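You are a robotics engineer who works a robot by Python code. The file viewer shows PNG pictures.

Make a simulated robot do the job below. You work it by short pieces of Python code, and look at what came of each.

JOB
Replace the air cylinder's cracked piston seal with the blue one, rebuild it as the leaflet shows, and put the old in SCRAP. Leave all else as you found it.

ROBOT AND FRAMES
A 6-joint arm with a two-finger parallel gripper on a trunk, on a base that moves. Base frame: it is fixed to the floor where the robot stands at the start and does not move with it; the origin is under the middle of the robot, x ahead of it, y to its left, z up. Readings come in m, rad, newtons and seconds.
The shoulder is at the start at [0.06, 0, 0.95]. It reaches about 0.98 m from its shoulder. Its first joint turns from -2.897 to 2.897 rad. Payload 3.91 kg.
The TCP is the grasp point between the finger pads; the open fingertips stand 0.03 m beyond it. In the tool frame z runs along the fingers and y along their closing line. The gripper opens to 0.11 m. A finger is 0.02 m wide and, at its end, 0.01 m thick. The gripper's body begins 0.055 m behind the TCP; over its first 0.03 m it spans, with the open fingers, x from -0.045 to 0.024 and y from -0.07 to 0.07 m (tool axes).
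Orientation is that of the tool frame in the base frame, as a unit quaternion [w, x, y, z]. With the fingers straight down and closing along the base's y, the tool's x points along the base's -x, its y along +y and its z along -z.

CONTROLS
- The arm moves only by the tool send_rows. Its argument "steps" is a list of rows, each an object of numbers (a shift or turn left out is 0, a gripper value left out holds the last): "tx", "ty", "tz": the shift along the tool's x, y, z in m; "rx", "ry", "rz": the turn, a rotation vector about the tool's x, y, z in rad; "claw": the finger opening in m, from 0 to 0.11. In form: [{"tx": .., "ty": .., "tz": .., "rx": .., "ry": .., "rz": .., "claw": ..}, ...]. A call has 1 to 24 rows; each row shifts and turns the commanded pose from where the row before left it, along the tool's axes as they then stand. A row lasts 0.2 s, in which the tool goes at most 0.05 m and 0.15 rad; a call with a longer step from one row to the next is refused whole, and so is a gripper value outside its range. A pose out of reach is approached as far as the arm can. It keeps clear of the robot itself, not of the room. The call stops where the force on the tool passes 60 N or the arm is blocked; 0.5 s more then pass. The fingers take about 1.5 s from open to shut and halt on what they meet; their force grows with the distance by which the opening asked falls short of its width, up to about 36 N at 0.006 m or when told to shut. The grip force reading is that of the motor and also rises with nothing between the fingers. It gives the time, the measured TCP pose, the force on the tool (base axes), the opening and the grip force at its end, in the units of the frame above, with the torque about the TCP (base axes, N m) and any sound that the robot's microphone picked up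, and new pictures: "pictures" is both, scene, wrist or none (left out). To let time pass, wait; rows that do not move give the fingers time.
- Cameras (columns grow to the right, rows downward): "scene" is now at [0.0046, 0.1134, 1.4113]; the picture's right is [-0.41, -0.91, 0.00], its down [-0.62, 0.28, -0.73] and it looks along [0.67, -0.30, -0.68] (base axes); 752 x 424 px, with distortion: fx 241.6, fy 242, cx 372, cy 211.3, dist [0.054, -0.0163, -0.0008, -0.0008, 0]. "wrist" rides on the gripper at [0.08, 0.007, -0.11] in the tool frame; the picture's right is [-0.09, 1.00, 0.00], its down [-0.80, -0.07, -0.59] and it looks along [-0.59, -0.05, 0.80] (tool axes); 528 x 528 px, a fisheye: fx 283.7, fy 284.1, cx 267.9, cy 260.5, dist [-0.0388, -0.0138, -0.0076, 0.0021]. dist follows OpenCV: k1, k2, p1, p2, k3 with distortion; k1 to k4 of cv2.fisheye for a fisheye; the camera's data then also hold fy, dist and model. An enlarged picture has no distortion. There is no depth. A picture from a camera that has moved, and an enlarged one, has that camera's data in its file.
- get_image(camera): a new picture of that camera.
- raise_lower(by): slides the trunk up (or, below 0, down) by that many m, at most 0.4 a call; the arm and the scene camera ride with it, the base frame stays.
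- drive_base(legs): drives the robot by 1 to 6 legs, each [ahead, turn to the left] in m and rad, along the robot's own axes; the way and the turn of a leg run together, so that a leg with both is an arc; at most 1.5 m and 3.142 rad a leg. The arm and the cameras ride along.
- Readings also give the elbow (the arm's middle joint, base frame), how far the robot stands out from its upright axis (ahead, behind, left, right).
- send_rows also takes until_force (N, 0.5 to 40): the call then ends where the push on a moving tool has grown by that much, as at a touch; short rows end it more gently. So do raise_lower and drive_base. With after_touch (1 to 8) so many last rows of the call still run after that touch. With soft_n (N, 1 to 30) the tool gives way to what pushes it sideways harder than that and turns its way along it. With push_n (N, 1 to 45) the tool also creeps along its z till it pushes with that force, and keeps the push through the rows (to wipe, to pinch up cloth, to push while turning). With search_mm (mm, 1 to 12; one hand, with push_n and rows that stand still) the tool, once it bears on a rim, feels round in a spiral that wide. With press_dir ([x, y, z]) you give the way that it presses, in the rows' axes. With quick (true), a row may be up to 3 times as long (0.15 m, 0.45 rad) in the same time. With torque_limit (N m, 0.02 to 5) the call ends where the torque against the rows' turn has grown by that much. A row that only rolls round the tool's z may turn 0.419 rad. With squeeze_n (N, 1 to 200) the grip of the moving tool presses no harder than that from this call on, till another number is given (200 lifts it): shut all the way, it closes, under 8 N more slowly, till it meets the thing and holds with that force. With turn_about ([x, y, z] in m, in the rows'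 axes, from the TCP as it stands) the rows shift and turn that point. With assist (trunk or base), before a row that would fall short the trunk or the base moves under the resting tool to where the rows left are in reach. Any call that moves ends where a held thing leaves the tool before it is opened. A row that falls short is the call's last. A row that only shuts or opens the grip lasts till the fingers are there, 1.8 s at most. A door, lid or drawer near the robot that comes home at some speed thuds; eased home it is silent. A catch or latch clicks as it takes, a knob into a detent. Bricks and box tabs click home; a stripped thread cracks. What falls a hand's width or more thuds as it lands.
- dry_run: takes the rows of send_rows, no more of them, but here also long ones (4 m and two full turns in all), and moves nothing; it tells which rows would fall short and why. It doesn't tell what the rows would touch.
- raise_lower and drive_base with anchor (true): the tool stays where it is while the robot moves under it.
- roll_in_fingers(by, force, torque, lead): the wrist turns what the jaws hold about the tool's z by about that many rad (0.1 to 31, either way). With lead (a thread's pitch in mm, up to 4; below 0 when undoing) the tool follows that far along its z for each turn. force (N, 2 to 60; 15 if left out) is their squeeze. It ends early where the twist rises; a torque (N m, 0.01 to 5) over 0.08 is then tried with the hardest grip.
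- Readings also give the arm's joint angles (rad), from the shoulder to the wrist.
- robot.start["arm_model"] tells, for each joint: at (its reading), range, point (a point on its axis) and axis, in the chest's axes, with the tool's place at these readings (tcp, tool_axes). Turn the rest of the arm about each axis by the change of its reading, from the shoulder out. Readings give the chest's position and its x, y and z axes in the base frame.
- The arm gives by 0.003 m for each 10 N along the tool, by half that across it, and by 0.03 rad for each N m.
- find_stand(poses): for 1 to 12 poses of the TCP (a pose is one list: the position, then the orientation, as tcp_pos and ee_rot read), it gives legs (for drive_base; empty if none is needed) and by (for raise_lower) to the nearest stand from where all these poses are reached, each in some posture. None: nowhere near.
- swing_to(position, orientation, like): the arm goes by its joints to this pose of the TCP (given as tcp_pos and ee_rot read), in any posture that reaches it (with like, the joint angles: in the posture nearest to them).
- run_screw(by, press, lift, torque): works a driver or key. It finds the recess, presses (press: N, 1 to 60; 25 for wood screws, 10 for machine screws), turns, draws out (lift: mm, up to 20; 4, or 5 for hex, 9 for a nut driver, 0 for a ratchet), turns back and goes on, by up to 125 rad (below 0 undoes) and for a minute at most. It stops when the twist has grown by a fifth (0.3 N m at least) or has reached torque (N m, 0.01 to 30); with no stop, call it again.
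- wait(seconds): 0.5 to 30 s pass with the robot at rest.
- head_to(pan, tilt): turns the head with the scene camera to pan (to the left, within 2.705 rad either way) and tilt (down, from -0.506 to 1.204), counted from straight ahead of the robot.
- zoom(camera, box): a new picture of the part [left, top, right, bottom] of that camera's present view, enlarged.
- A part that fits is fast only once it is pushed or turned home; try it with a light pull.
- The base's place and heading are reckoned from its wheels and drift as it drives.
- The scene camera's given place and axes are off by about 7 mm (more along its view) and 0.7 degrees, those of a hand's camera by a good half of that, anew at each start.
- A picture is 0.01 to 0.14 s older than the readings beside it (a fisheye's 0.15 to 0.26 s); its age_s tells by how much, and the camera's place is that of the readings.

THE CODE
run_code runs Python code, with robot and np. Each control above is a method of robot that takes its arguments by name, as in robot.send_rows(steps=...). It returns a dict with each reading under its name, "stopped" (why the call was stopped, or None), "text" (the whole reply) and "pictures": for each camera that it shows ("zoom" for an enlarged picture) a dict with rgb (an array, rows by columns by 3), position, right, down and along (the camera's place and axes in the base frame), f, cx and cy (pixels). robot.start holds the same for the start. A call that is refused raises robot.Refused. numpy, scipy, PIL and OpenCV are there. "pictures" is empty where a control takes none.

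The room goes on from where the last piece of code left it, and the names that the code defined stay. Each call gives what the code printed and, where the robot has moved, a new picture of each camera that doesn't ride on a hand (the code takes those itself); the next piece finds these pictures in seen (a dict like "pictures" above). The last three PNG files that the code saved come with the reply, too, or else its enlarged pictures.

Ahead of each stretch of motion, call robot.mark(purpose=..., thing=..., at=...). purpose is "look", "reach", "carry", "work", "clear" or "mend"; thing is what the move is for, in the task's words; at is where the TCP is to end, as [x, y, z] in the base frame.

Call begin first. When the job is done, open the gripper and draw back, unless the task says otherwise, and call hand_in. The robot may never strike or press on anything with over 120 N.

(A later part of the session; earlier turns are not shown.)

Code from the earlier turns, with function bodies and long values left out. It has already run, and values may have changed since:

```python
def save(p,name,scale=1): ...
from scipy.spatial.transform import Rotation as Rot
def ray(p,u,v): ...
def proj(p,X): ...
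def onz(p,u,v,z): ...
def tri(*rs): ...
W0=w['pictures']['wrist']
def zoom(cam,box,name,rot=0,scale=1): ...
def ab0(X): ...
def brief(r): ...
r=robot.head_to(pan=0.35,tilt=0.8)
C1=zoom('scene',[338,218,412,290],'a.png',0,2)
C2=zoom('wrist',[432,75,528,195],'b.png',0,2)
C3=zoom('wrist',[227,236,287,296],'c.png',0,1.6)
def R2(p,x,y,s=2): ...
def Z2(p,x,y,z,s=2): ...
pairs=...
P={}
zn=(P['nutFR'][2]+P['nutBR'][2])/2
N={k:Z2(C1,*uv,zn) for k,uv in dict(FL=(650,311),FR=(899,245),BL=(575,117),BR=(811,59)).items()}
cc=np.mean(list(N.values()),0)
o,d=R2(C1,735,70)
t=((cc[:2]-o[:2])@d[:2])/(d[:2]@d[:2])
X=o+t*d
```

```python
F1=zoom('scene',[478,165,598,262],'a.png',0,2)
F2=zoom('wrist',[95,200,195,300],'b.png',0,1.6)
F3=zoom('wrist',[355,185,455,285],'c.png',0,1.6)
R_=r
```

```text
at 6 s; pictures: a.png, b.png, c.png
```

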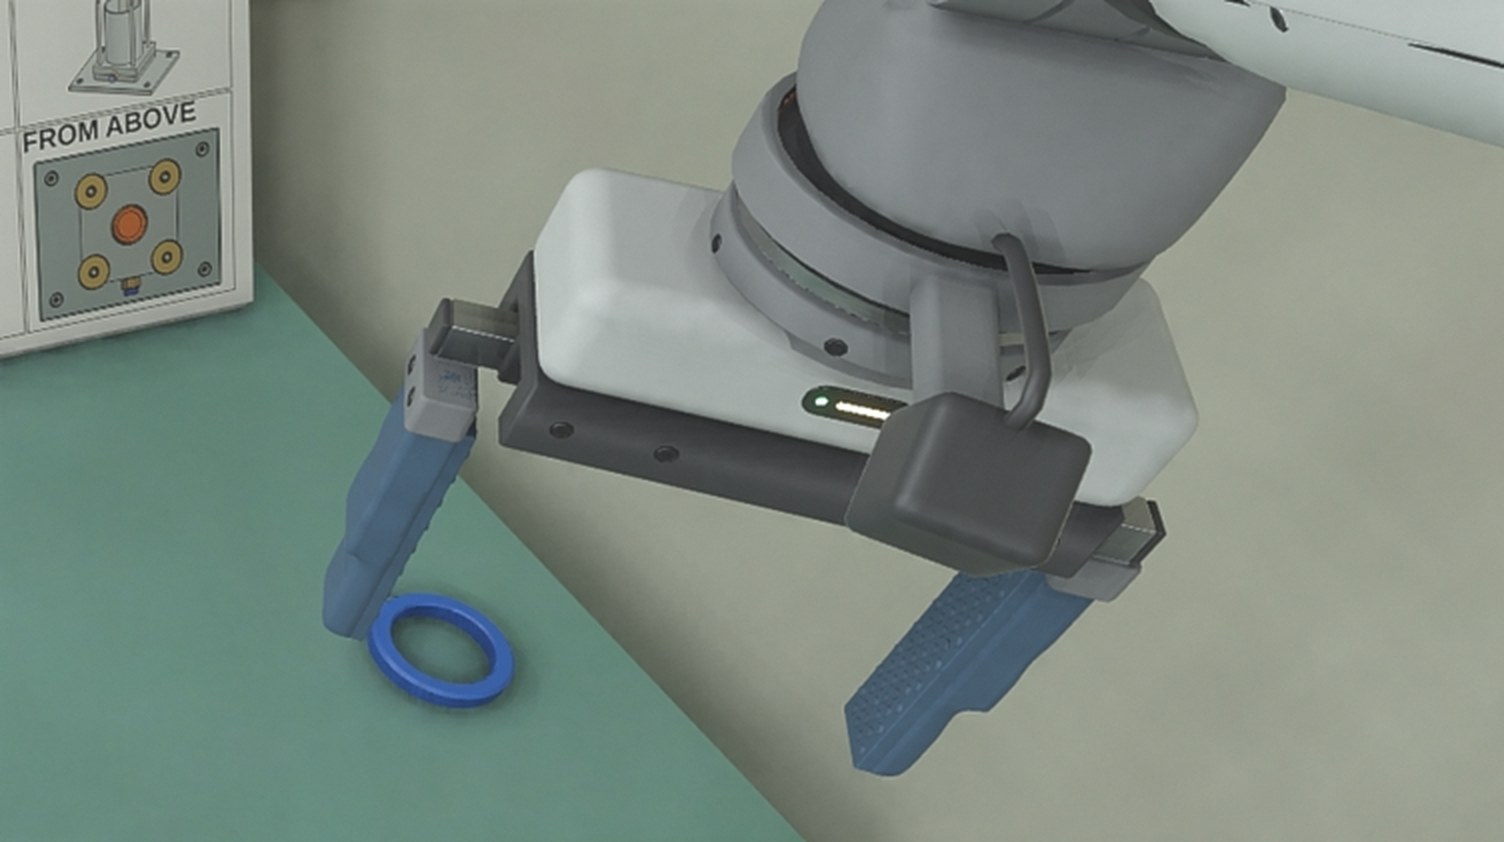

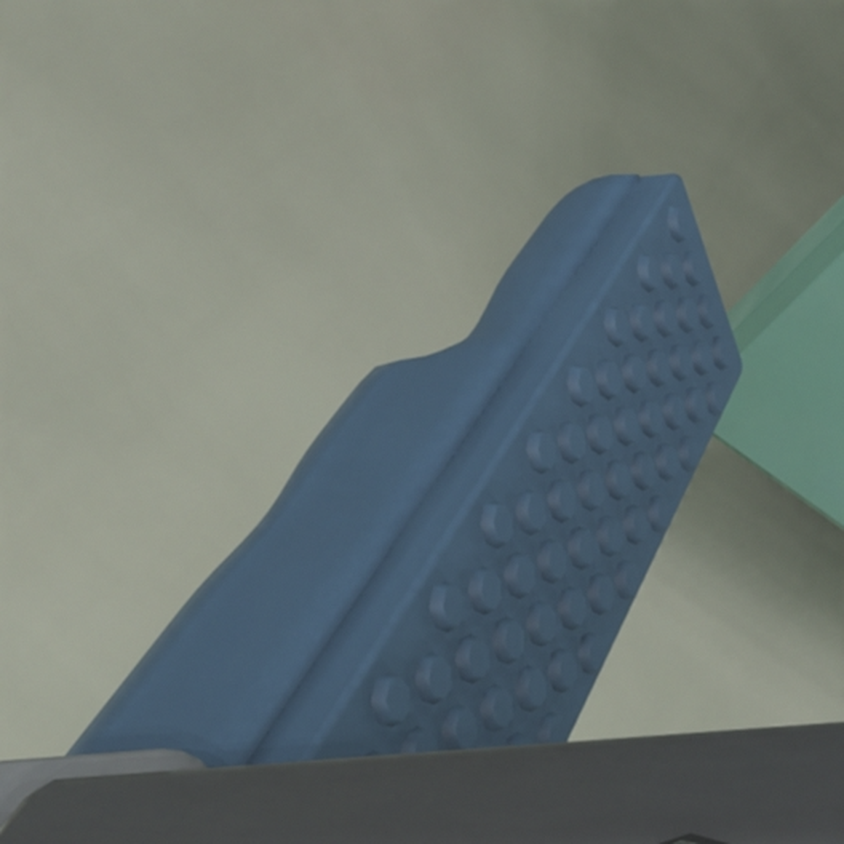

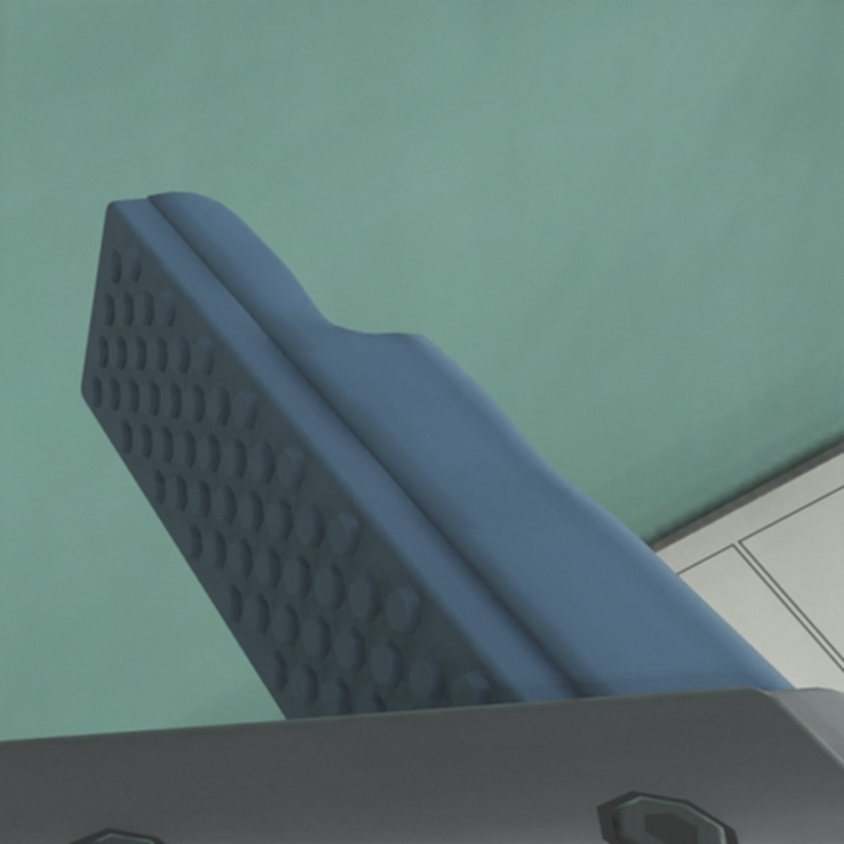

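```python
import pickle
def qR(q): return Rot.from_quat([q[1],q[2],q[3],q[0]]).as_matrix()
def Rq(R):
    q=Rot.from_matrix(R).as_quat(); return [q[3],q[0],q[1],q[2]]
def Rz(a): return Rot.from_rotvec([0,0,a]).as_matrix()
def Ry(a): return Rot.from_rotvec([0,a,0]).as_matrix()
RD=np.diag([-1.,1,-1])
def down(yaw): return Rz(yaw)@RD          # camera on the side opposite to heading yaw
ST={}
def upd(r):
    ST['r']=r; ST['p']=np.array(r['tcp_pos']); ST['R']=qR(r['ee_rot']); ST['w']=r['width']; return r
upd(R_); ST['cp']=ST['p'].copy(); ST['cR']=ST['R'].copy()
def rows_from(poses,p=None,R=None):
    p=ST['cp'] if p is None else p; R=ST['cR'] if R is None else R
    out=[]
    for q in poses:
        t=R.T@(q[0]-p); rv=Rot.from_matrix(R.T@q[1]).as_rotvec()
        row=dict(zip(['tx','ty','tz','rx','ry','rz'],[float(round(x,6)) for x in list(t)+list(rv)]))
        if len(q)>2 and q[2] is not None: row['claw']=float(q[2])
        out.append(row); p,R=q[0],q[1]
    return out
def path(wps,v=0.04,w=0.13,blend=0.04,claw=None,claw_span=(0,0.6),n=None,ease=True):
    # wps: [(pos,R)], from the commanded pose; rounded corners, eased speed
    W=[(ST['cp'],ST['cR'])]+[(np.array(a,float),b) for a,b in wps]
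    def lerp(a,b,s): return (a[0]+(b[0]-a[0])*s, a[1]@Rot.from_rotvec(Rot.from_matrix(a[1].T@b[1]).as_rotvec()*s).as_matrix())
    dense=[W[0]]; cur=W[0]
    for i in range(1,len(W)):
        if i<len(W)-1:
            bl=blend[i-1] if np.ndim(blend) else blend
            l0=max(np.linalg.norm(W[i][0]-W[i-1][0]),1e-6); l1=max(np.linalg.norm(W[i+1][0]-W[i][0]),1e-6)
            a=lerp(W[i],W[i-1],min(0.5,bl/l0)); b=lerp(W[i],W[i+1],min(0.5,bl/l1))
            dense+=[lerp(cur,a,s) for s in np.linspace(0,1,41)[1:]]
            dense+=[lerp(lerp(a,W[i],s),lerp(W[i],b,s),s) for s in np.linspace(0,1,31)[1:]]; cur=b
        else: dense+=[lerp(cur,W[i],s) for s in np.linspace(0,1,41)[1:]]
    ds=[max(np.linalg.norm(b[0]-a[0])/v,Rot.from_matrix(a[1].T@b[1]).magnitude()/w,1e-9) for a,b in zip(dense,dense[1:])]
    S=np.r_[0,np.cumsum(ds)]; L=S[-1]
    if n is None: n=int(np.ceil(L+(2 if ease and L>1.5 else 0)))
    n=max(n,1)
    wt=np.ones(n)
    if ease and n>=4: wt[0]=wt[-1]=0.35; wt[1]=wt[-2]=0.75
    sk=np.cumsum(wt)/wt.sum()*L
    out=[]
    for k,s in enumerate(sk):
        j=min(np.searchsorted(S,s),len(S)-1); j=max(j,1)
        q=lerp(dense[j-1],dense[j],np.clip((s-S[j-1])/(S[j]-S[j-1]),0,1))
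        out.append((q[0],q[1],claw if (claw is not None and (k+1)/n>claw_span[0]) else None))
    return out
LOG=[]
def run(poses,quiet=False,**kw):
    for i in range(0,len(poses),24):
        ch=poses[i:i+24]
        r=robot.send_rows(steps=rows_from(ch),**kw); upd(r); LOG.append(r['text'])
        ST['cp'],ST['cR']=ch[-1][0].copy(),ch[-1][1].copy()
        if r['stopped']: break
    if not quiet: rep(r)
    return r
def rep(r):
    e=ST['p']-ST['cp']; er=Rot.from_matrix(ST['R']@ST['cR'].T).as_rotvec()
    print('t',r['time'],'| stop',r['stopped'],'| tcp',r['tcp_pos'],'err mm',np.round(e*1000,1),'mrad',np.round(er*1000),'| F',r['ft_force'],'M',r['moment'],'| w',r['width'],'ff',r['finger_force'],'| j',r['joint angles'], r.get('sound',''))
def sync(): ST['cp']=ST['p'].copy(); ST['cR']=ST['R'].copy()
PICS={}
def wz(name,box,scale=2,fn=None,cam='wrist'):
    p=zoom(cam,box,fn or name+'.png',0,scale); p['tp']=ST['p'].copy(); p['tR']=ST['R'].copy(); p['scale']=scale; p['w']=ST['w']; p['cam']=cam; PICS[name]=p; return p
def wfull(name='w',scale=1.5,save_=True):
    p=robot.get_image(camera='wrist')['pictures']['wrist']; p['tp']=ST['p'].copy(); p['tR']=ST['R'].copy(); p['scale']=scale; p['w']=ST['w']; p['cam']='wrist'
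    if save_: save(p,name+'.png',scale)
    PICS[name]=p; return p
for k,p,s,c in [('C1',C1,2,'scene'),('C2',C2,2,'wrist'),('C3',C3,1.6,'wrist'),('F1',F1,2,'scene'),('F2',F2,1.6,'wrist'),('F3',F3,1.6,'wrist')]:
    p['tp']=ST['p'].copy(); p['tR']=ST['R'].copy(); p['scale']=s; p['w']=ST['w']; p['cam']=c; PICS[k]=p
for p in (F2,F3):
    print(proj(p,[ST['p']+ST['R']@np.array([sx*0.01,sy*0.055,0.03]) for sx in (1,-1) for sy in (-1,1)])*1.6)
print('cam in tool',ST['R'].T@(F2['position']-ST['p']),ST['R'].T@np.stack([F2['right'],F2['down'],F2['along']],1))
YAW=-0.345; C=np.array([0.5492,-0.2934,0.]); A=np.array([np.cos(YAW),np.sin(YAW),0]); B=np.array([-np.sin(YAW),np.cos(YAW),0]); Z=np.array([0,0,1.])
def AB(a,b,z): return C+a*A+b*B+z*Z
def toAB(X): return np.array([(X-C)@A,(X-C)@B,X[2]])
robot.mark(purpose='reach',thing='orange rod cap',at=list(AB(0,0,0.975)))
r=run(path([(AB(-0.035,-0.09,1.045),down(YAW-0.2))]))
print(r['text'])
p=wfull('w')
```

```text
[[ 683.9069  218.9529]
 [1950.8358  118.5423]
 [ 746.3988  408.057 ]
 [1924.9088  321.6427]]
[[-1112.333    350.9003]
 [   48.1586   258.9254]
 [-1055.0911   524.1174]
 [   24.4098   444.9629]]
cam in tool [ 0.0791  0.0078 -0.113 ] [[-0.0875 -0.8019 -0.591 ]
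 [ 0.9962 -0.0689 -0.0541]
 [ 0.0025 -0.5934  0.8049]]
t 8.3 | stop None | tcp [0.4885, -0.3654, 1.0436] err mm [ 2.7  0.9 -1.4] mrad [-0.  6.  3.] | F [0.7, 0.4, 1.0] M [0.0, 0.04, 0.0] | w 0.1101 ff 0.0 | j [-0.578, 0.019, 0.0, 1.925, -0.003, 1.201, 0.108] 
time: 8.3
tcp_pos: [0.4885, -0.3654, 1.0436]
ee_rot: [-0.003, 0.268, 0.964, -0.001]
ft_force: [0.7, 0.4, 1.0]
moment: [0.0, 0.04, 0.0]
width: 0.1101
finger_force: 0.0
joint angles: [-0.578, 0.019, 0.0, 1.925, -0.003, 1.201, 0.108]
elbow: [0.1645, -0.2152, 1.3492]
joints allow a turn about the tool's z of: [2.793, -2.967]
trunk travel left (down, up): [-0.375, 0.235]
robot x, y, heading: [0.0906, -0.14, -1.013]
stands out: [0.452, 0.26, 0.287, 0.263]
chest position: [0.0896, -0.1421, 0.9482]
chest axes: [[0.5279, -0.8493, -0.0001], [0.8493, 0.5279, 0.0], [0.0, -0.0001, 1.0]]
head pan, tilt: [0.351, 0.799]
at 8 s; pictures: scene, w.png
```

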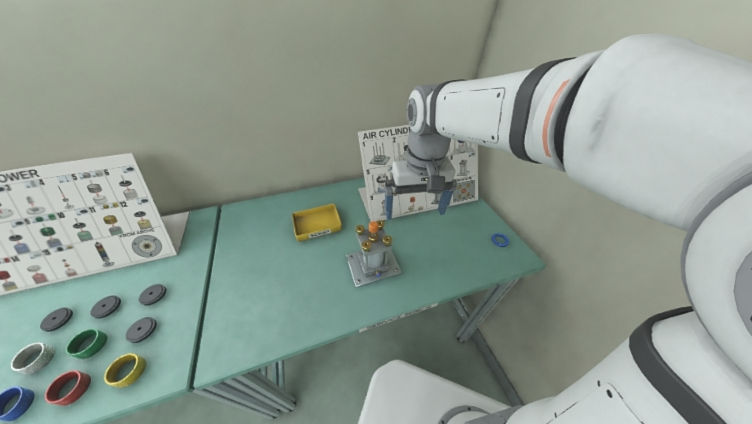

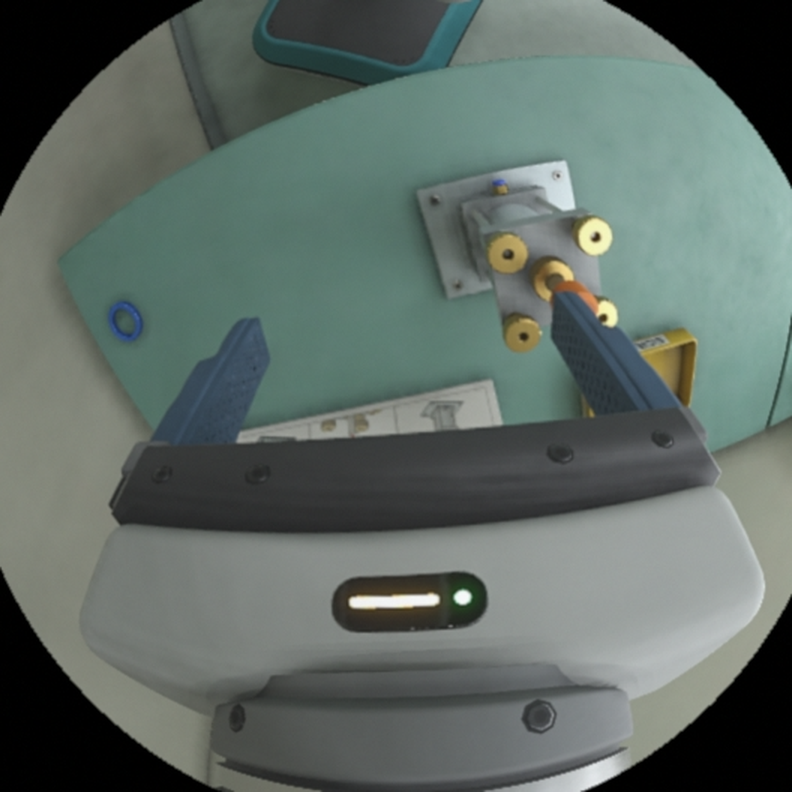

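```python
p=wz('D1',[270,100,420,250],2)
def camtool(p): 
    M=p['tR'].T@np.stack([p['right'],p['down'],p['along']],1)
    return p['tR'].T@(p['position']-p['tp']), Rot.from_matrix(M).as_rotvec()
print(camtool(p)); print(camtool(PICS['w'])); print(camtool(F2))
W0['tp']=np.array(robot.start['tcp_pos']); W0['tR']=qR(robot.start['ee_rot']); print(camtool(W0))
q=wz('D1s',[55,185,115,245],1.6)
g=robot.get_image(camera='scene'); print({k:v for k,v in g.items() if k!='pictures'}, {k:v for k,v in g['pictures']['scene'].items() if k!='rgb'})
```

```text
(array([ 0.0796,  0.0067, -0.111 ]), array([-0.4833, -0.5291,  1.5977]))
(array([ 0.0796,  0.0067, -0.111 ]), array([-0.4833, -0.5291,  1.5977]))
(array([ 0.0791,  0.0078, -0.113 ]), array([-0.4788, -0.5268,  1.5959]))
(array([ 0.0802,  0.0062, -0.1098]), array([-0.4835, -0.5262,  1.5992]))
{'stopped': None, 'text': 'taken', 'taken': ''} {'position': array([ 0.2456, -0.0516,  1.4068]), 'right': array([-0.6157, -0.7879, -0.0001]), 'down': array([-0.5651,  0.4416, -0.6969]), 'along': array([ 0.5492, -0.4291, -0.7171]), 'f': 241.6, 'cx': 372.0, 'cy': 211.3, 'fy': 242.0, 'dist': array([ 0.054 , -0.0163, -0.0008, -0.0008,  0.    ]), 'model': 'radial', 'age_s': 0.038}
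at 8 s; pictures: D1.png, D1s.png
```

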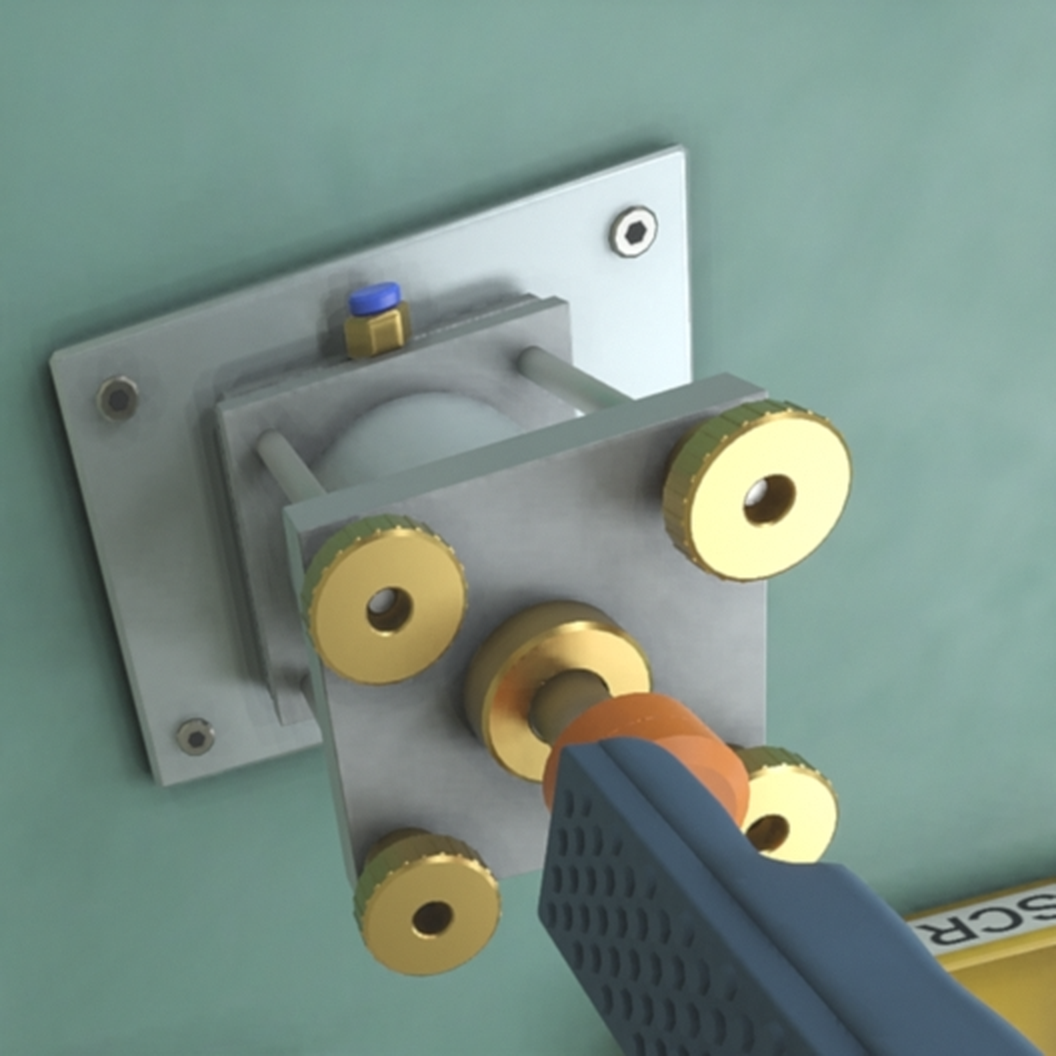

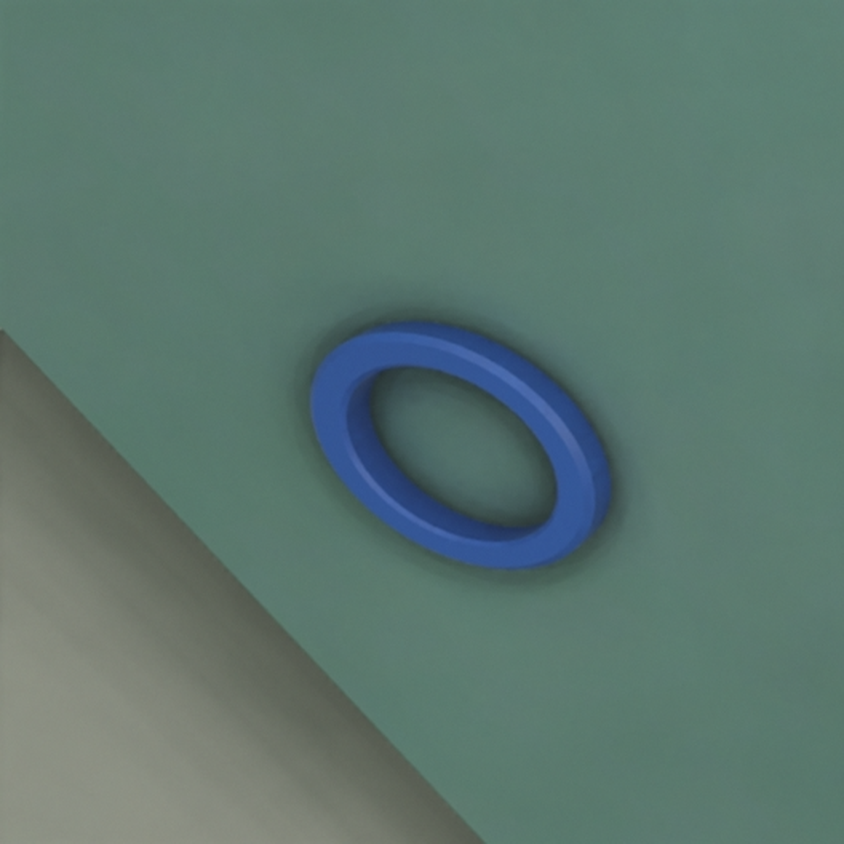

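```python
r=run(path([(AB(0,0,1.035),down(YAW)),(AB(0,0,1.008),down(YAW))],claw=0.04,blend=0.03,v=0.03))
p=wfull('w')
p=wz('D2',[190,120,350,290],2)
print(camtool(p))
q=wz('D2s',[330,180,420,280],2,cam='scene')
```

```text
t 9.9 | stop None | tcp [0.55, -0.2924, 1.0075] err mm [ 0.8  1.  -0.5] mrad [2. 2. 1.] | F [-0.1, -0.7, -0.8] M [0.0, -0.01, -0.01] | w 0.0395 ff 0.1 | j [-0.789, 0.133, 0.0, 1.892, 0.0, 1.119, 0.117] 
(array([ 0.0806,  0.007 , -0.1112]), array([-0.4801, -0.526 ,  1.5963]))
at 10 s; pictures: scene, w.png, D2.png, D2s.png
```

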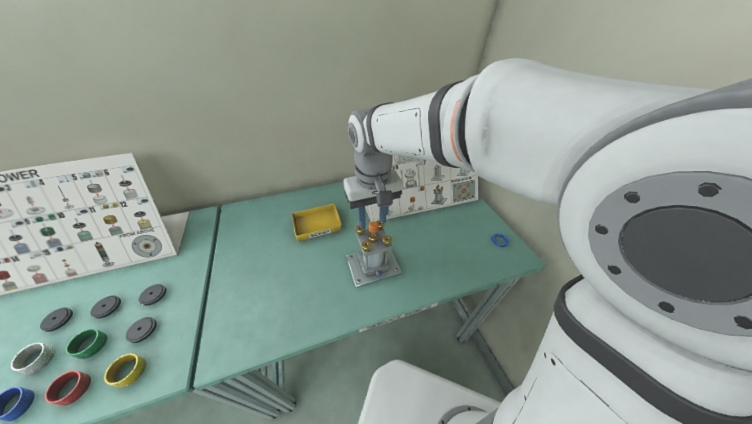

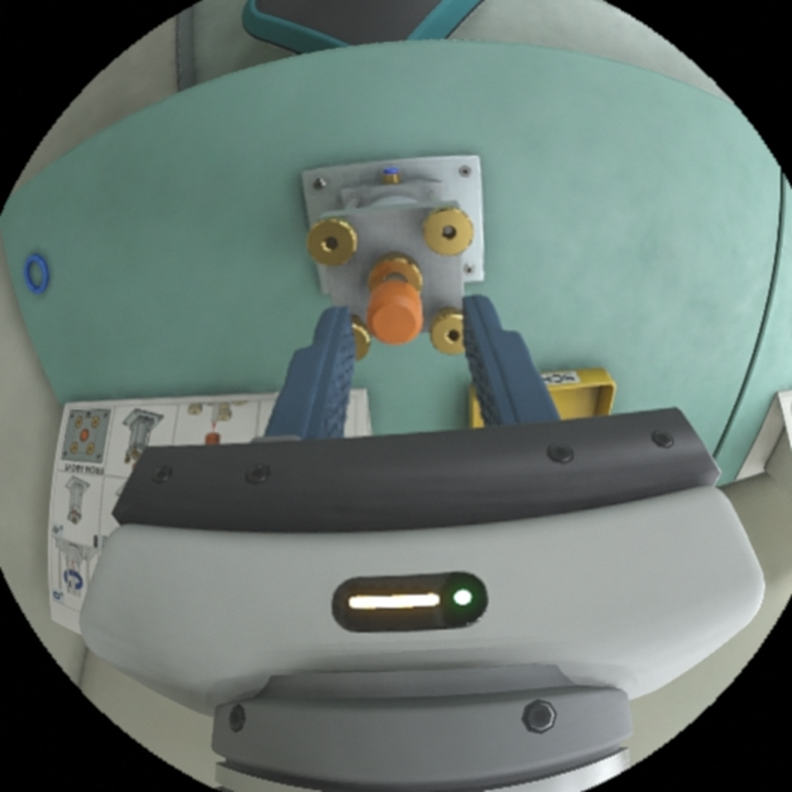

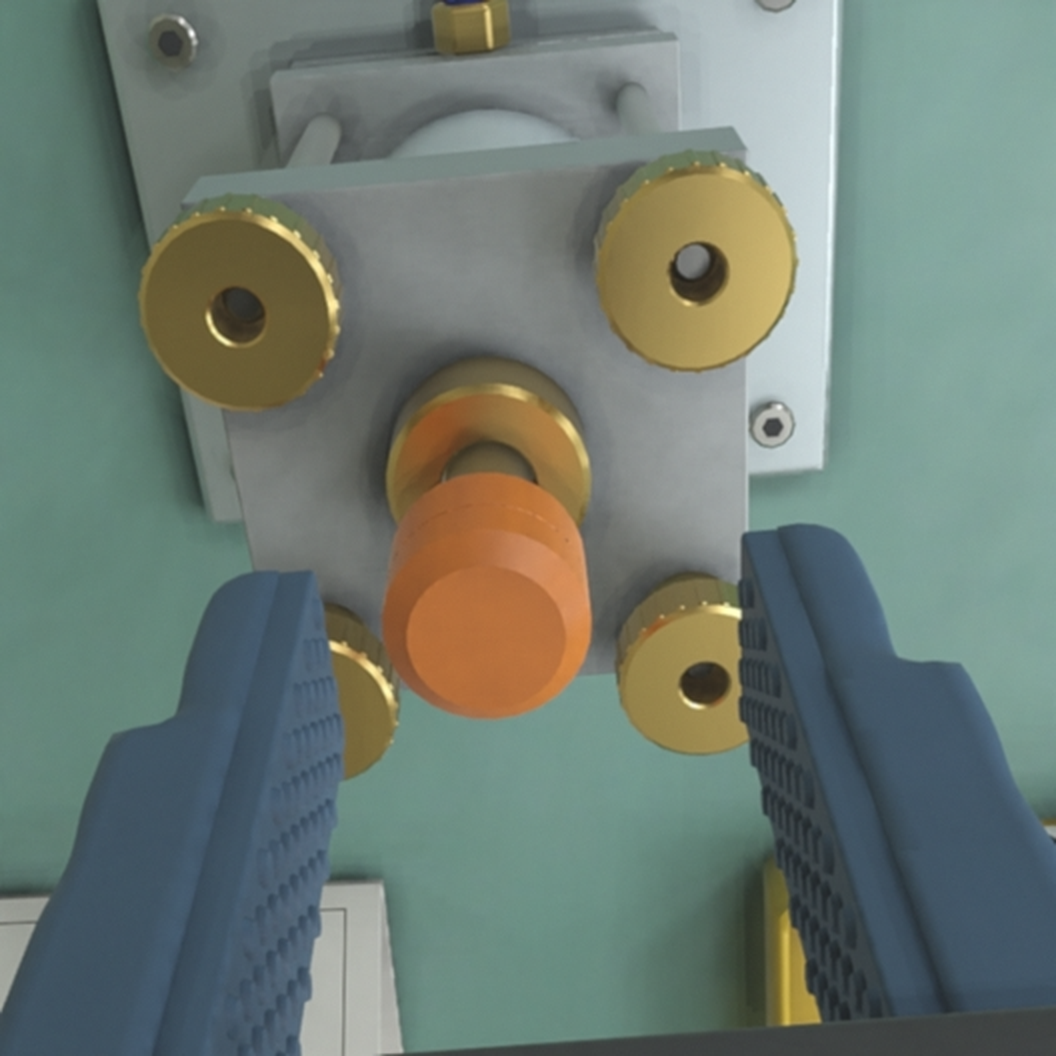

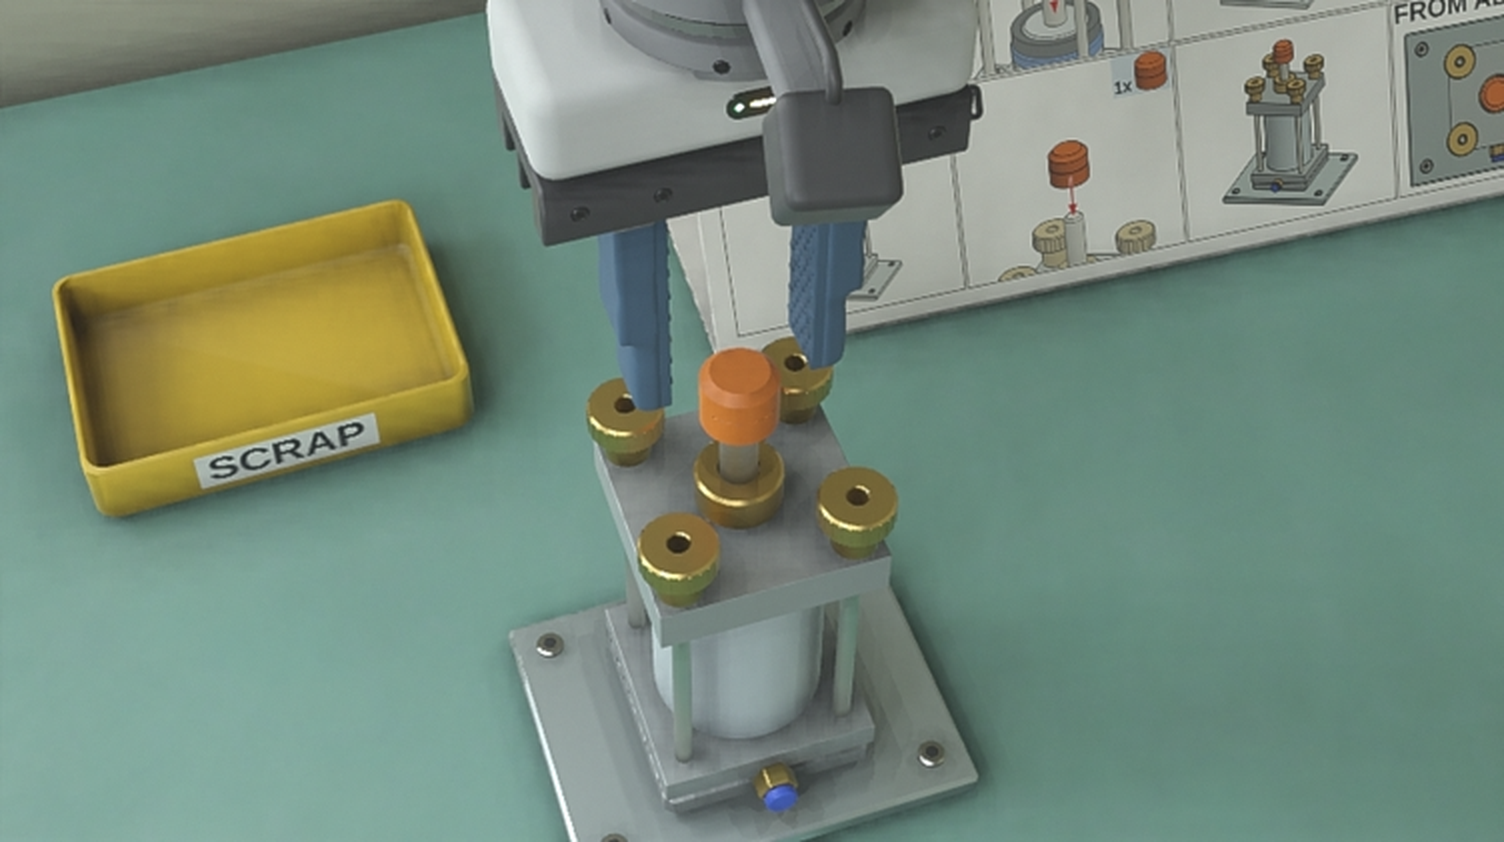

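```python
p=wz('D2b',[195,95,330,200],2)
p=wz('D2c',[205,190,265,250],2)
p=wz('D2d',[285,185,345,245],2)
```

```text
at 10 s; pictures: D2b.png, D2c.png, D2d.png
```

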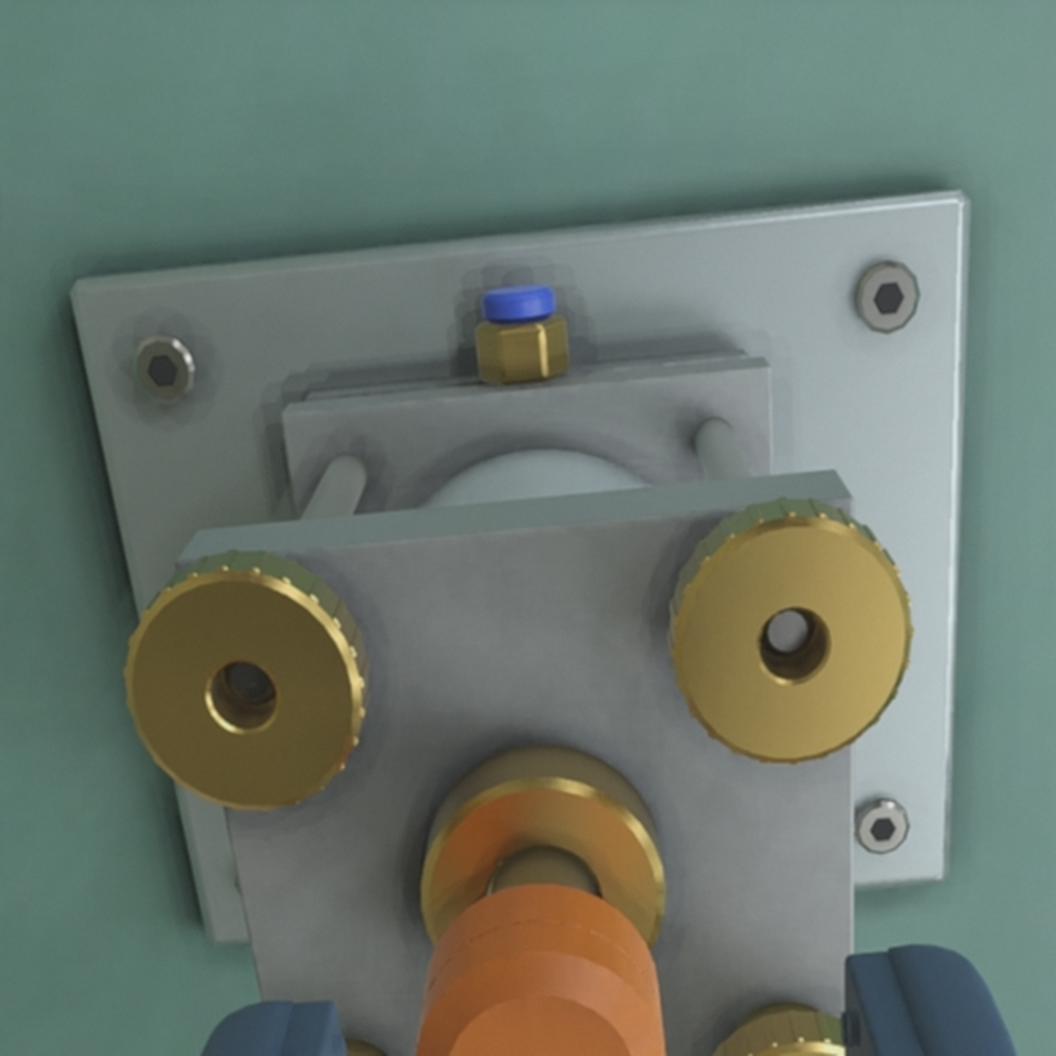

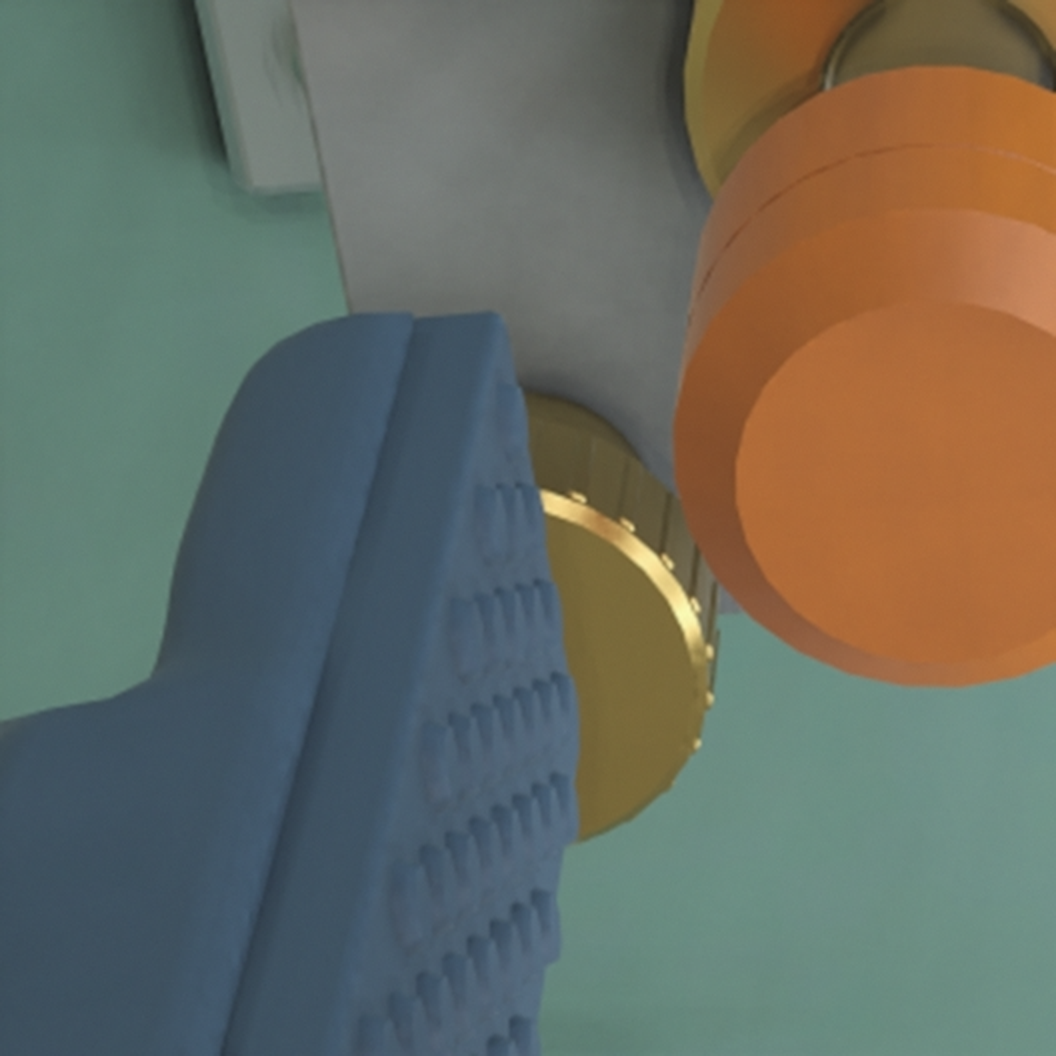

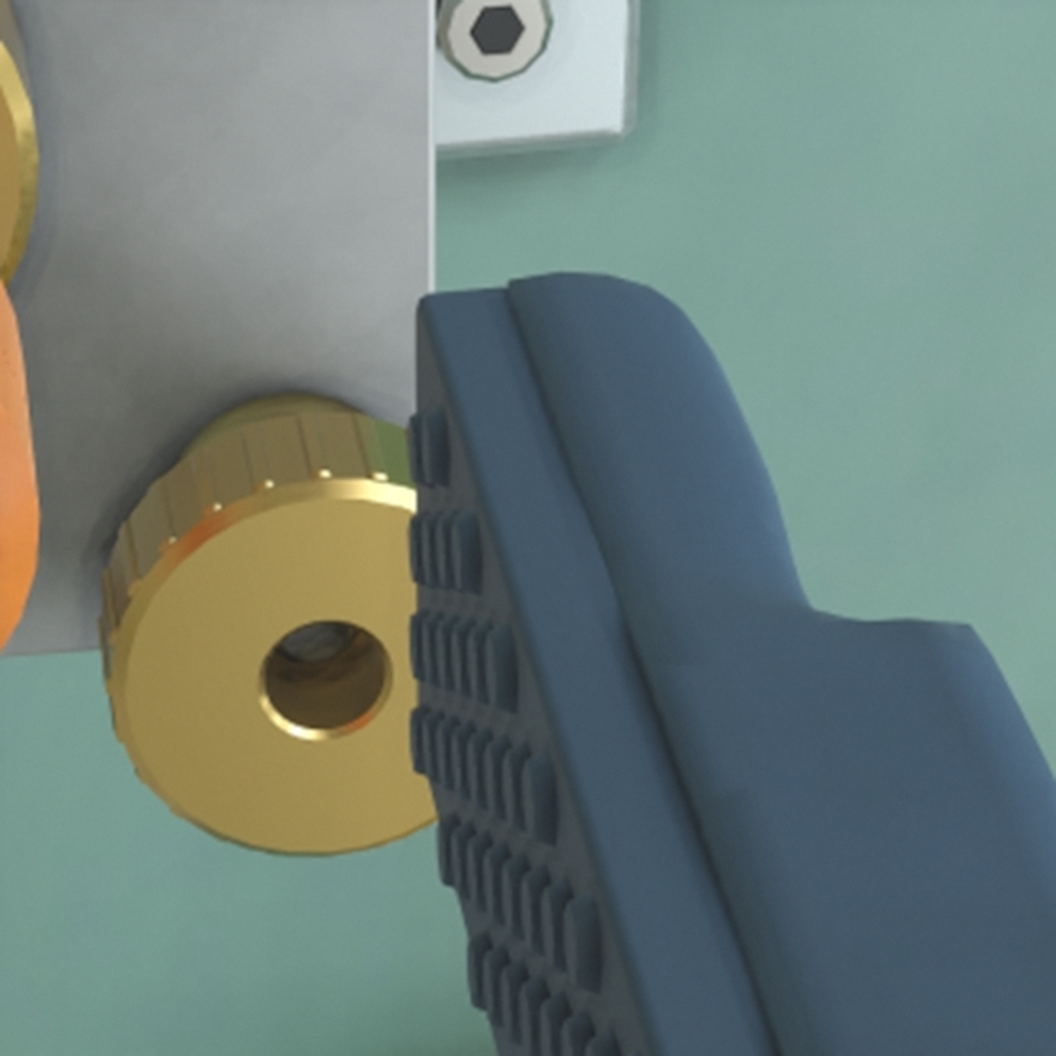

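```python
from scipy.optimize import least_squares
def cdir(p,x,y):
    s=p['scale']; o,d=ray(p,(x+0.5)/s-0.5,(y+0.5)/s-0.5)
    M=np.stack([p['right'],p['down'],p['along']],1); v=np.linalg.solve(M,d); return v/np.linalg.norm(v)
def Mof(p):
    M=np.stack([p['right'],p['down'],p['along']],1); U,_,V=np.linalg.svd(M); return U@V
RV=lambda v: Rot.from_rotvec(v).as_matrix()
NOMp=np.array([0.0799,0.0069,-0.1112]); NOMR=RV([-0.4814,-0.527,1.597])
station={'C2':0,'C3':0,'F2':0,'F3':0,'F1':0,'C1':0,'D1':1,'D1s':1,'D2':2,'D2b':2,'D2c':2,'D2d':2,'D2s':2}
stpic={0:'C2',1:'D1',2:'D2'}
OBS=[('C1','nFL',650,311),('C1','nFR',899,245),('C1','nBL',575,117),('C1','nBR',811,59),('C1','cap',735,70),('C1','sFL',560,733),('C1','sFR',1001,601),('C1','sBL',471,451),
('C2','nFR',786,818),('C2','nBR',779,963),('C2','sFL',626,607),('C2','sFR',334,832),('C2','sBR',380,962),
('D1','nFR',389,609),('D1','nFL',771,499),('D1','nBR',432,918),('D1','sFL',636,232),('D1','sFR',118,399),('D1','sBR',196,738),
('D2','nFR',236,316),('D2','nFL',699,273),('D2','nBL',705,685),('D2','cap',486,635),('D2','sBL',772,426),('D2','sFR',171,42),
('D2b','nFR',241,696),('D2b','nFL',795,645),('D2b','sFR',163,370),('D2b','sFL',888,298),('D2b','sBL',883,829),('D2d','nBL',325,681),('D2d','sBL',497,30),
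('C3','seal',423,441),('D1s','seal',452,451),('F1','seal',442,646),
('F2','p+-',681,175),('F2','p--',742,368),('F3','p++',108,202),('F3','p-+',81,390),('D2c','p+-',501,312),('D2d','p++',419,297),('F1','p+-',855,768),('F1','p--',845,708)]
# points on the pads' long edges (z free)
LINES=[('F2','p+-',318,756),('F2','p--',568,741),('F3','p++',524,700),('F3','p-+',288,718)]
def model(m):
    cx,cy,yaw,s,zn,sa,sb,zs,zc=m[:9]; a=np.array([np.cos(yaw),np.sin(yaw),0]); b=np.array([-np.sin(yaw),np.cos(yaw),0]); c=np.array([cx,cy,0])
    D={'cap':c+Z*zc,'seal':m[9:12]}
    for n,i,j in [('FL',-1,1),('FR',-1,-1),('BL',1,1),('BR',1,-1)]:
        D['n'+n]=c+i*s*a+j*s*b+Z*zn; D['s'+n]=c+i*sa*a+j*sb*b+Z*zs
    return D
def unpack(x):
    ns=len(stpic)
    return x[:12],x[12:18],x[18:24],x[24:27],x[27:27+6*ns].reshape(ns,6),x[27+6*ns:]
def resid(x,verbose=False):
    m,tc,sc,pad,sp,lz=unpack(x); D=model(m); out=[]
    cp=NOMp+tc[:3]; cR=NOMR@RV(tc[3:])
    T={}
    for k,n in stpic.items():
        p=PICS[n]; tp=p['tp']+sp[k,:3]; tR=RV(sp[k,3:])@p['tR']; T[k]=(tp,tR)
        out+=list(sp[k,:3]/0.0012)+list(sp[k,3:]/0.003)
        R2_=Mof(p)@NOMR.T; p2=p['position']-R2_@NOMp
        out+=list((tp-p2)/0.0012)+list(Rot.from_matrix(tR@R2_.T).as_rotvec()/0.003)
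        if verbose: print('st',k,'true-read',np.round(sp[k]*1000,1),'true-camread',np.round((tp-p2)*1000,1),np.round(Rot.from_matrix(tR@R2_.T).as_rotvec()*1000,1))
    out+=list(tc[:3]/0.003)+list(tc[3:]/0.006)+list(sc[:3]/0.006)+list(sc[3:]/0.01)+list(pad/np.array([0.0003,0.0005,0.0003]))
    for i,(pn,n,u,v) in enumerate(OBS+LINES):
        p=PICS[pn]; tp,tR=T[station[pn]]
        if n[0]=='p':
            zz=0.03+pad[2] if i<len(OBS) else lz[i-len(OBS)]
            X=tp+tR@np.array([(0.01+pad[0])*(1 if n[1]=='+' else -1),(p['w']/2+pad[1])*(1 if n[2]=='+' else -1),zz])
        else: X=D[n]
        if p['cam']=='wrist': o=tp+tR@cp; M=tR@cR
        else: o=PICS['C1']['position']+sc[:3]; M=RV(sc[3:])@Mof(PICS['C1'])
        c=M.T@(X-o); f=p['f']*p['scale']; d=DIRS[i]
        e=(c[:2]/c[2]-d[:2]/d[2])*f
        out+=list(e/(1.5 if n!='seal' else 3))
        if verbose and np.abs(e).max()>1.5: print(pn,n,np.round(e,1))
    return np.array(out)
DIRS=[cdir(PICS[pn],u,v) for pn,n,u,v in OBS+LINES]
x0=np.r_[0.5492,-0.2934,-0.345,0.0277,0.9273,0.042,0.057,0.788,0.9634,0.3755,-0.679,0.786,np.zeros(15+6*len(stpic)),[-0.01]*len(LINES)]
sol=least_squares(resid,x0,x_scale=0.001); resid(sol.x,True)
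m,tc,sc,pad,sp,lz=unpack(sol.x); print('cost',sol.cost); print(m,'\ntc',tc*1000,'\nsc',sc*1000,'\npad',pad*1000)
cov=np.linalg.inv(sol.jac.T@sol.jac); print(np.round(np.sqrt(np.diag(cov))[:27]*1000,2))
```

```text
st 0 true-read [ 0.4  0.2 -0.6 -1.6  2.   0.8] true-camread [-0.5  0.4 -2.2] [-2.1 -0.5 -0. ]
st 1 true-read [-1.  -0.3 -0.8 -1.3 -0.  -1.3] true-camread [-1.4  0.2 -0.8] [-0.1  2.2 -0.2]
st 2 true-read [ 0.9 -0.   2.1 -2.7  3.8  1.9] true-camread [ 1.6 -0.4  2.2] [-2.8  2.4  1.1]
C1 nFL [-0.2 -1.5]
C1 cap [-0.1  2.4]
D2 cap [0.2 1.9]
F2 p-- [1.6 0. ]
D2d p++ [ 0.6 -1.7]
F2 p+- [-1.7 -1. ]
F3 p++ [-2.3  1.9]
cost 35.02535784333275
[ 0.556  -0.3005 -0.347   0.0279  0.9269  0.042   0.0569  0.7894  0.9621
  0.3761 -0.6814  0.7836] 
tc [-7.476  -3.8371 -0.1445  7.5759  6.6206  8.3747] 
sc [ 1.6846 -0.8837  2.8441 -5.6438 -3.6024 -1.6482] 
pad [-0.3321  1.0398  0.0086]
[0.9  0.56 1.9  0.14 1.2  0.22 0.28 1.8  1.11 0.87 2.25 2.53 0.15 0.2
 0.44 1.13 1.33 0.66 1.72 1.57 1.71 1.94 2.22 2.19 0.05 0.07 0.3 ]
at 10 s; pictures: none, as the robot has not moved
```

```python
p=wz('D2t',[352,208,396,244],2,cam='scene'); station['D2t']=2
```

```text
at 10 s; pictures: D2t.png
```

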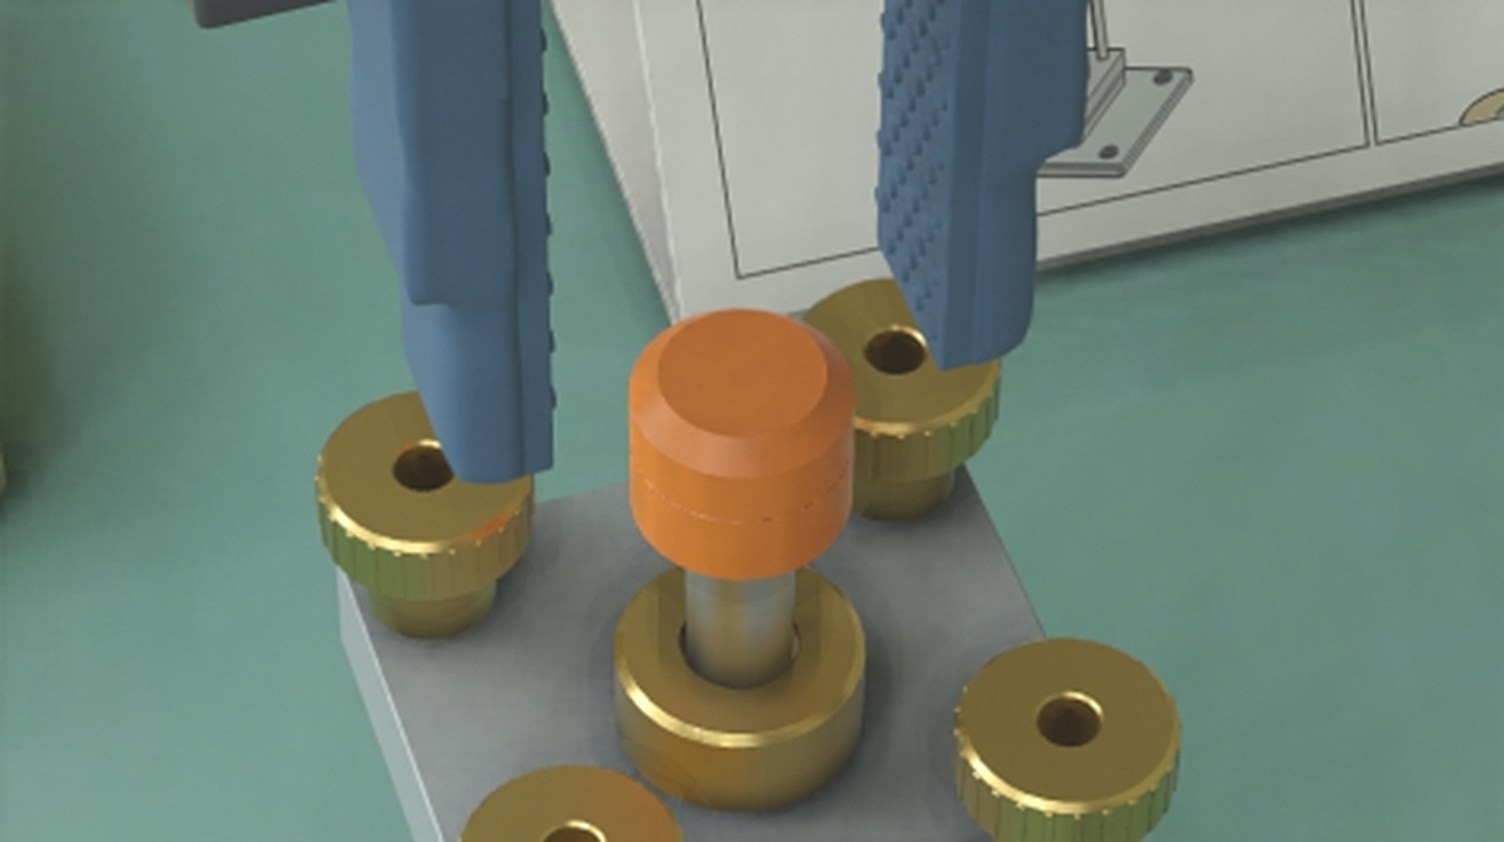

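```python
def showres(pn,pts):
    m,tc,sc,pad,sp,lz=unpack(sol.x); p=dict(PICS[pn]); k=station[pn]; q=PICS[stpic[k]]
    tp=q['tp']+sp[k,:3]; tR=RV(sp[k,3:])@q['tR']
    M=RV(sc[3:])@Mof(PICS['C1']); p.update(position=PICS['C1']['position']+sc[:3],right=M[:,0],down=M[:,1],along=M[:,2])
    print((proj(p,[tp+tR@np.array(x) for x in pts])+0.5)*p['scale']-0.5)
h=0.0395/2+0.001
showres('D2t',[(0.0097,h,0.03),(0.0097,-h,0.03),(-0.0097,-h,0.03)])
OBS+=[('D2t','p++',553,468),('D2t','p+-',943,370),('D2t','p--',879,243),('D2t','cap',742,372),('D2t','nBL',423,466),('D2t','nBR',895,350),('D2t','nFR',1069,719)]
OBS=[o for o in OBS if not (o[0]=='C1' and o[1]=='cap')]
DIRS=[cdir(PICS[pn],u,v) for pn,n,u,v in OBS+LINES]
sol=least_squares(resid,sol.x,x_scale=0.001); resid(sol.x,True)
m,tc,sc,pad,sp,lz=unpack(sol.x); print('cost',sol.cost); print(m,'\ntc',tc*1000,'\nsc',sc*1000,'\npad',pad*1000)
cov=np.linalg.inv(sol.jac.T@sol.jac); print(np.round(np.sqrt(np.diag(cov))[:27]*1000,2))
```

```text
[[546.8932 447.9798]
 [936.1466 349.6724]
 [871.8572 218.2281]]
st 0 true-read [ 1.5  1.1  0.7 -1.7  2.6  2. ] true-camread [ 0.5  1.2 -1. ] [-2.2  0.2  1.2]
st 1 true-read [-1.2 -0.  -1.1 -2.3  1.  -1.5] true-camread [-1.5  0.5 -1.1] [-1.1  3.2 -0.4]
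st 2 true-read [-0.2 -1.1  1.1 -1.1  3.2  1.5] true-camread [ 0.6 -1.5  1.3] [-1.2  1.7  0.6]
C1 nFL [ 2.6 -0.4]
C1 nBL [2.  1.3]
C1 sBL [-2.1 -0.6]
C2 nFR [-0.2 -1.8]
C2 sFL [-1.4  2.5]
D2 nBL [1.2 2.1]
D2 cap [1.3 6.5]
D2 sFR [-2.4  0.1]
D2b sFR [-2.5 -1. ]
D2b sFL [ 0.2 -1.5]
D2d nBL [3.4 3.1]
C3 seal [-2.  -1.8]
F1 seal [-5.9 -4.7]
F2 p-- [ 2.1 -2.3]
F3 p++ [-1.7 -1. ]
D2d p++ [ 0.1 -2.6]
F1 p+- [0.7 1.9]
D2t p++ [-4.9  0. ]
D2t p+- [-1.2 -2.5]
D2t p-- [-2.4 -7.6]
D2t cap [4.  4.3]
D2t nBL [3.9 2.6]
D2t nBR [-0.9  2.1]
D2t nFR [0.7 1.5]
F2 p+- [-1.5 -1. ]
F3 p++ [-3.   2.5]
F3 p-+ [ 1.9 -1.2]
cost 103.4154501535363
[ 0.5535 -0.3007 -0.3476  0.0274  0.9306  0.0413  0.0561  0.7945  0.966
  0.3757 -0.678   0.7879] 
tc [-7.4913 -3.7891 -0.7695  8.6578  6.423   8.3324] 
sc [ 9.1746 -2.6075  2.3993 -5.3906  4.4573 -7.8029] 
pad [-0.4036  1.1235  0.0141]
[0.67 0.55 1.82 0.09 0.84 0.16 0.2  1.28 0.77 0.85 1.98 2.24 0.14 0.2
 0.41 1.08 1.31 0.66 1.29 1.14 1.55 1.67 1.81 1.89 0.04 0.06 0.3 ]
at 10 s; pictures: none, as the robot has not moved
```

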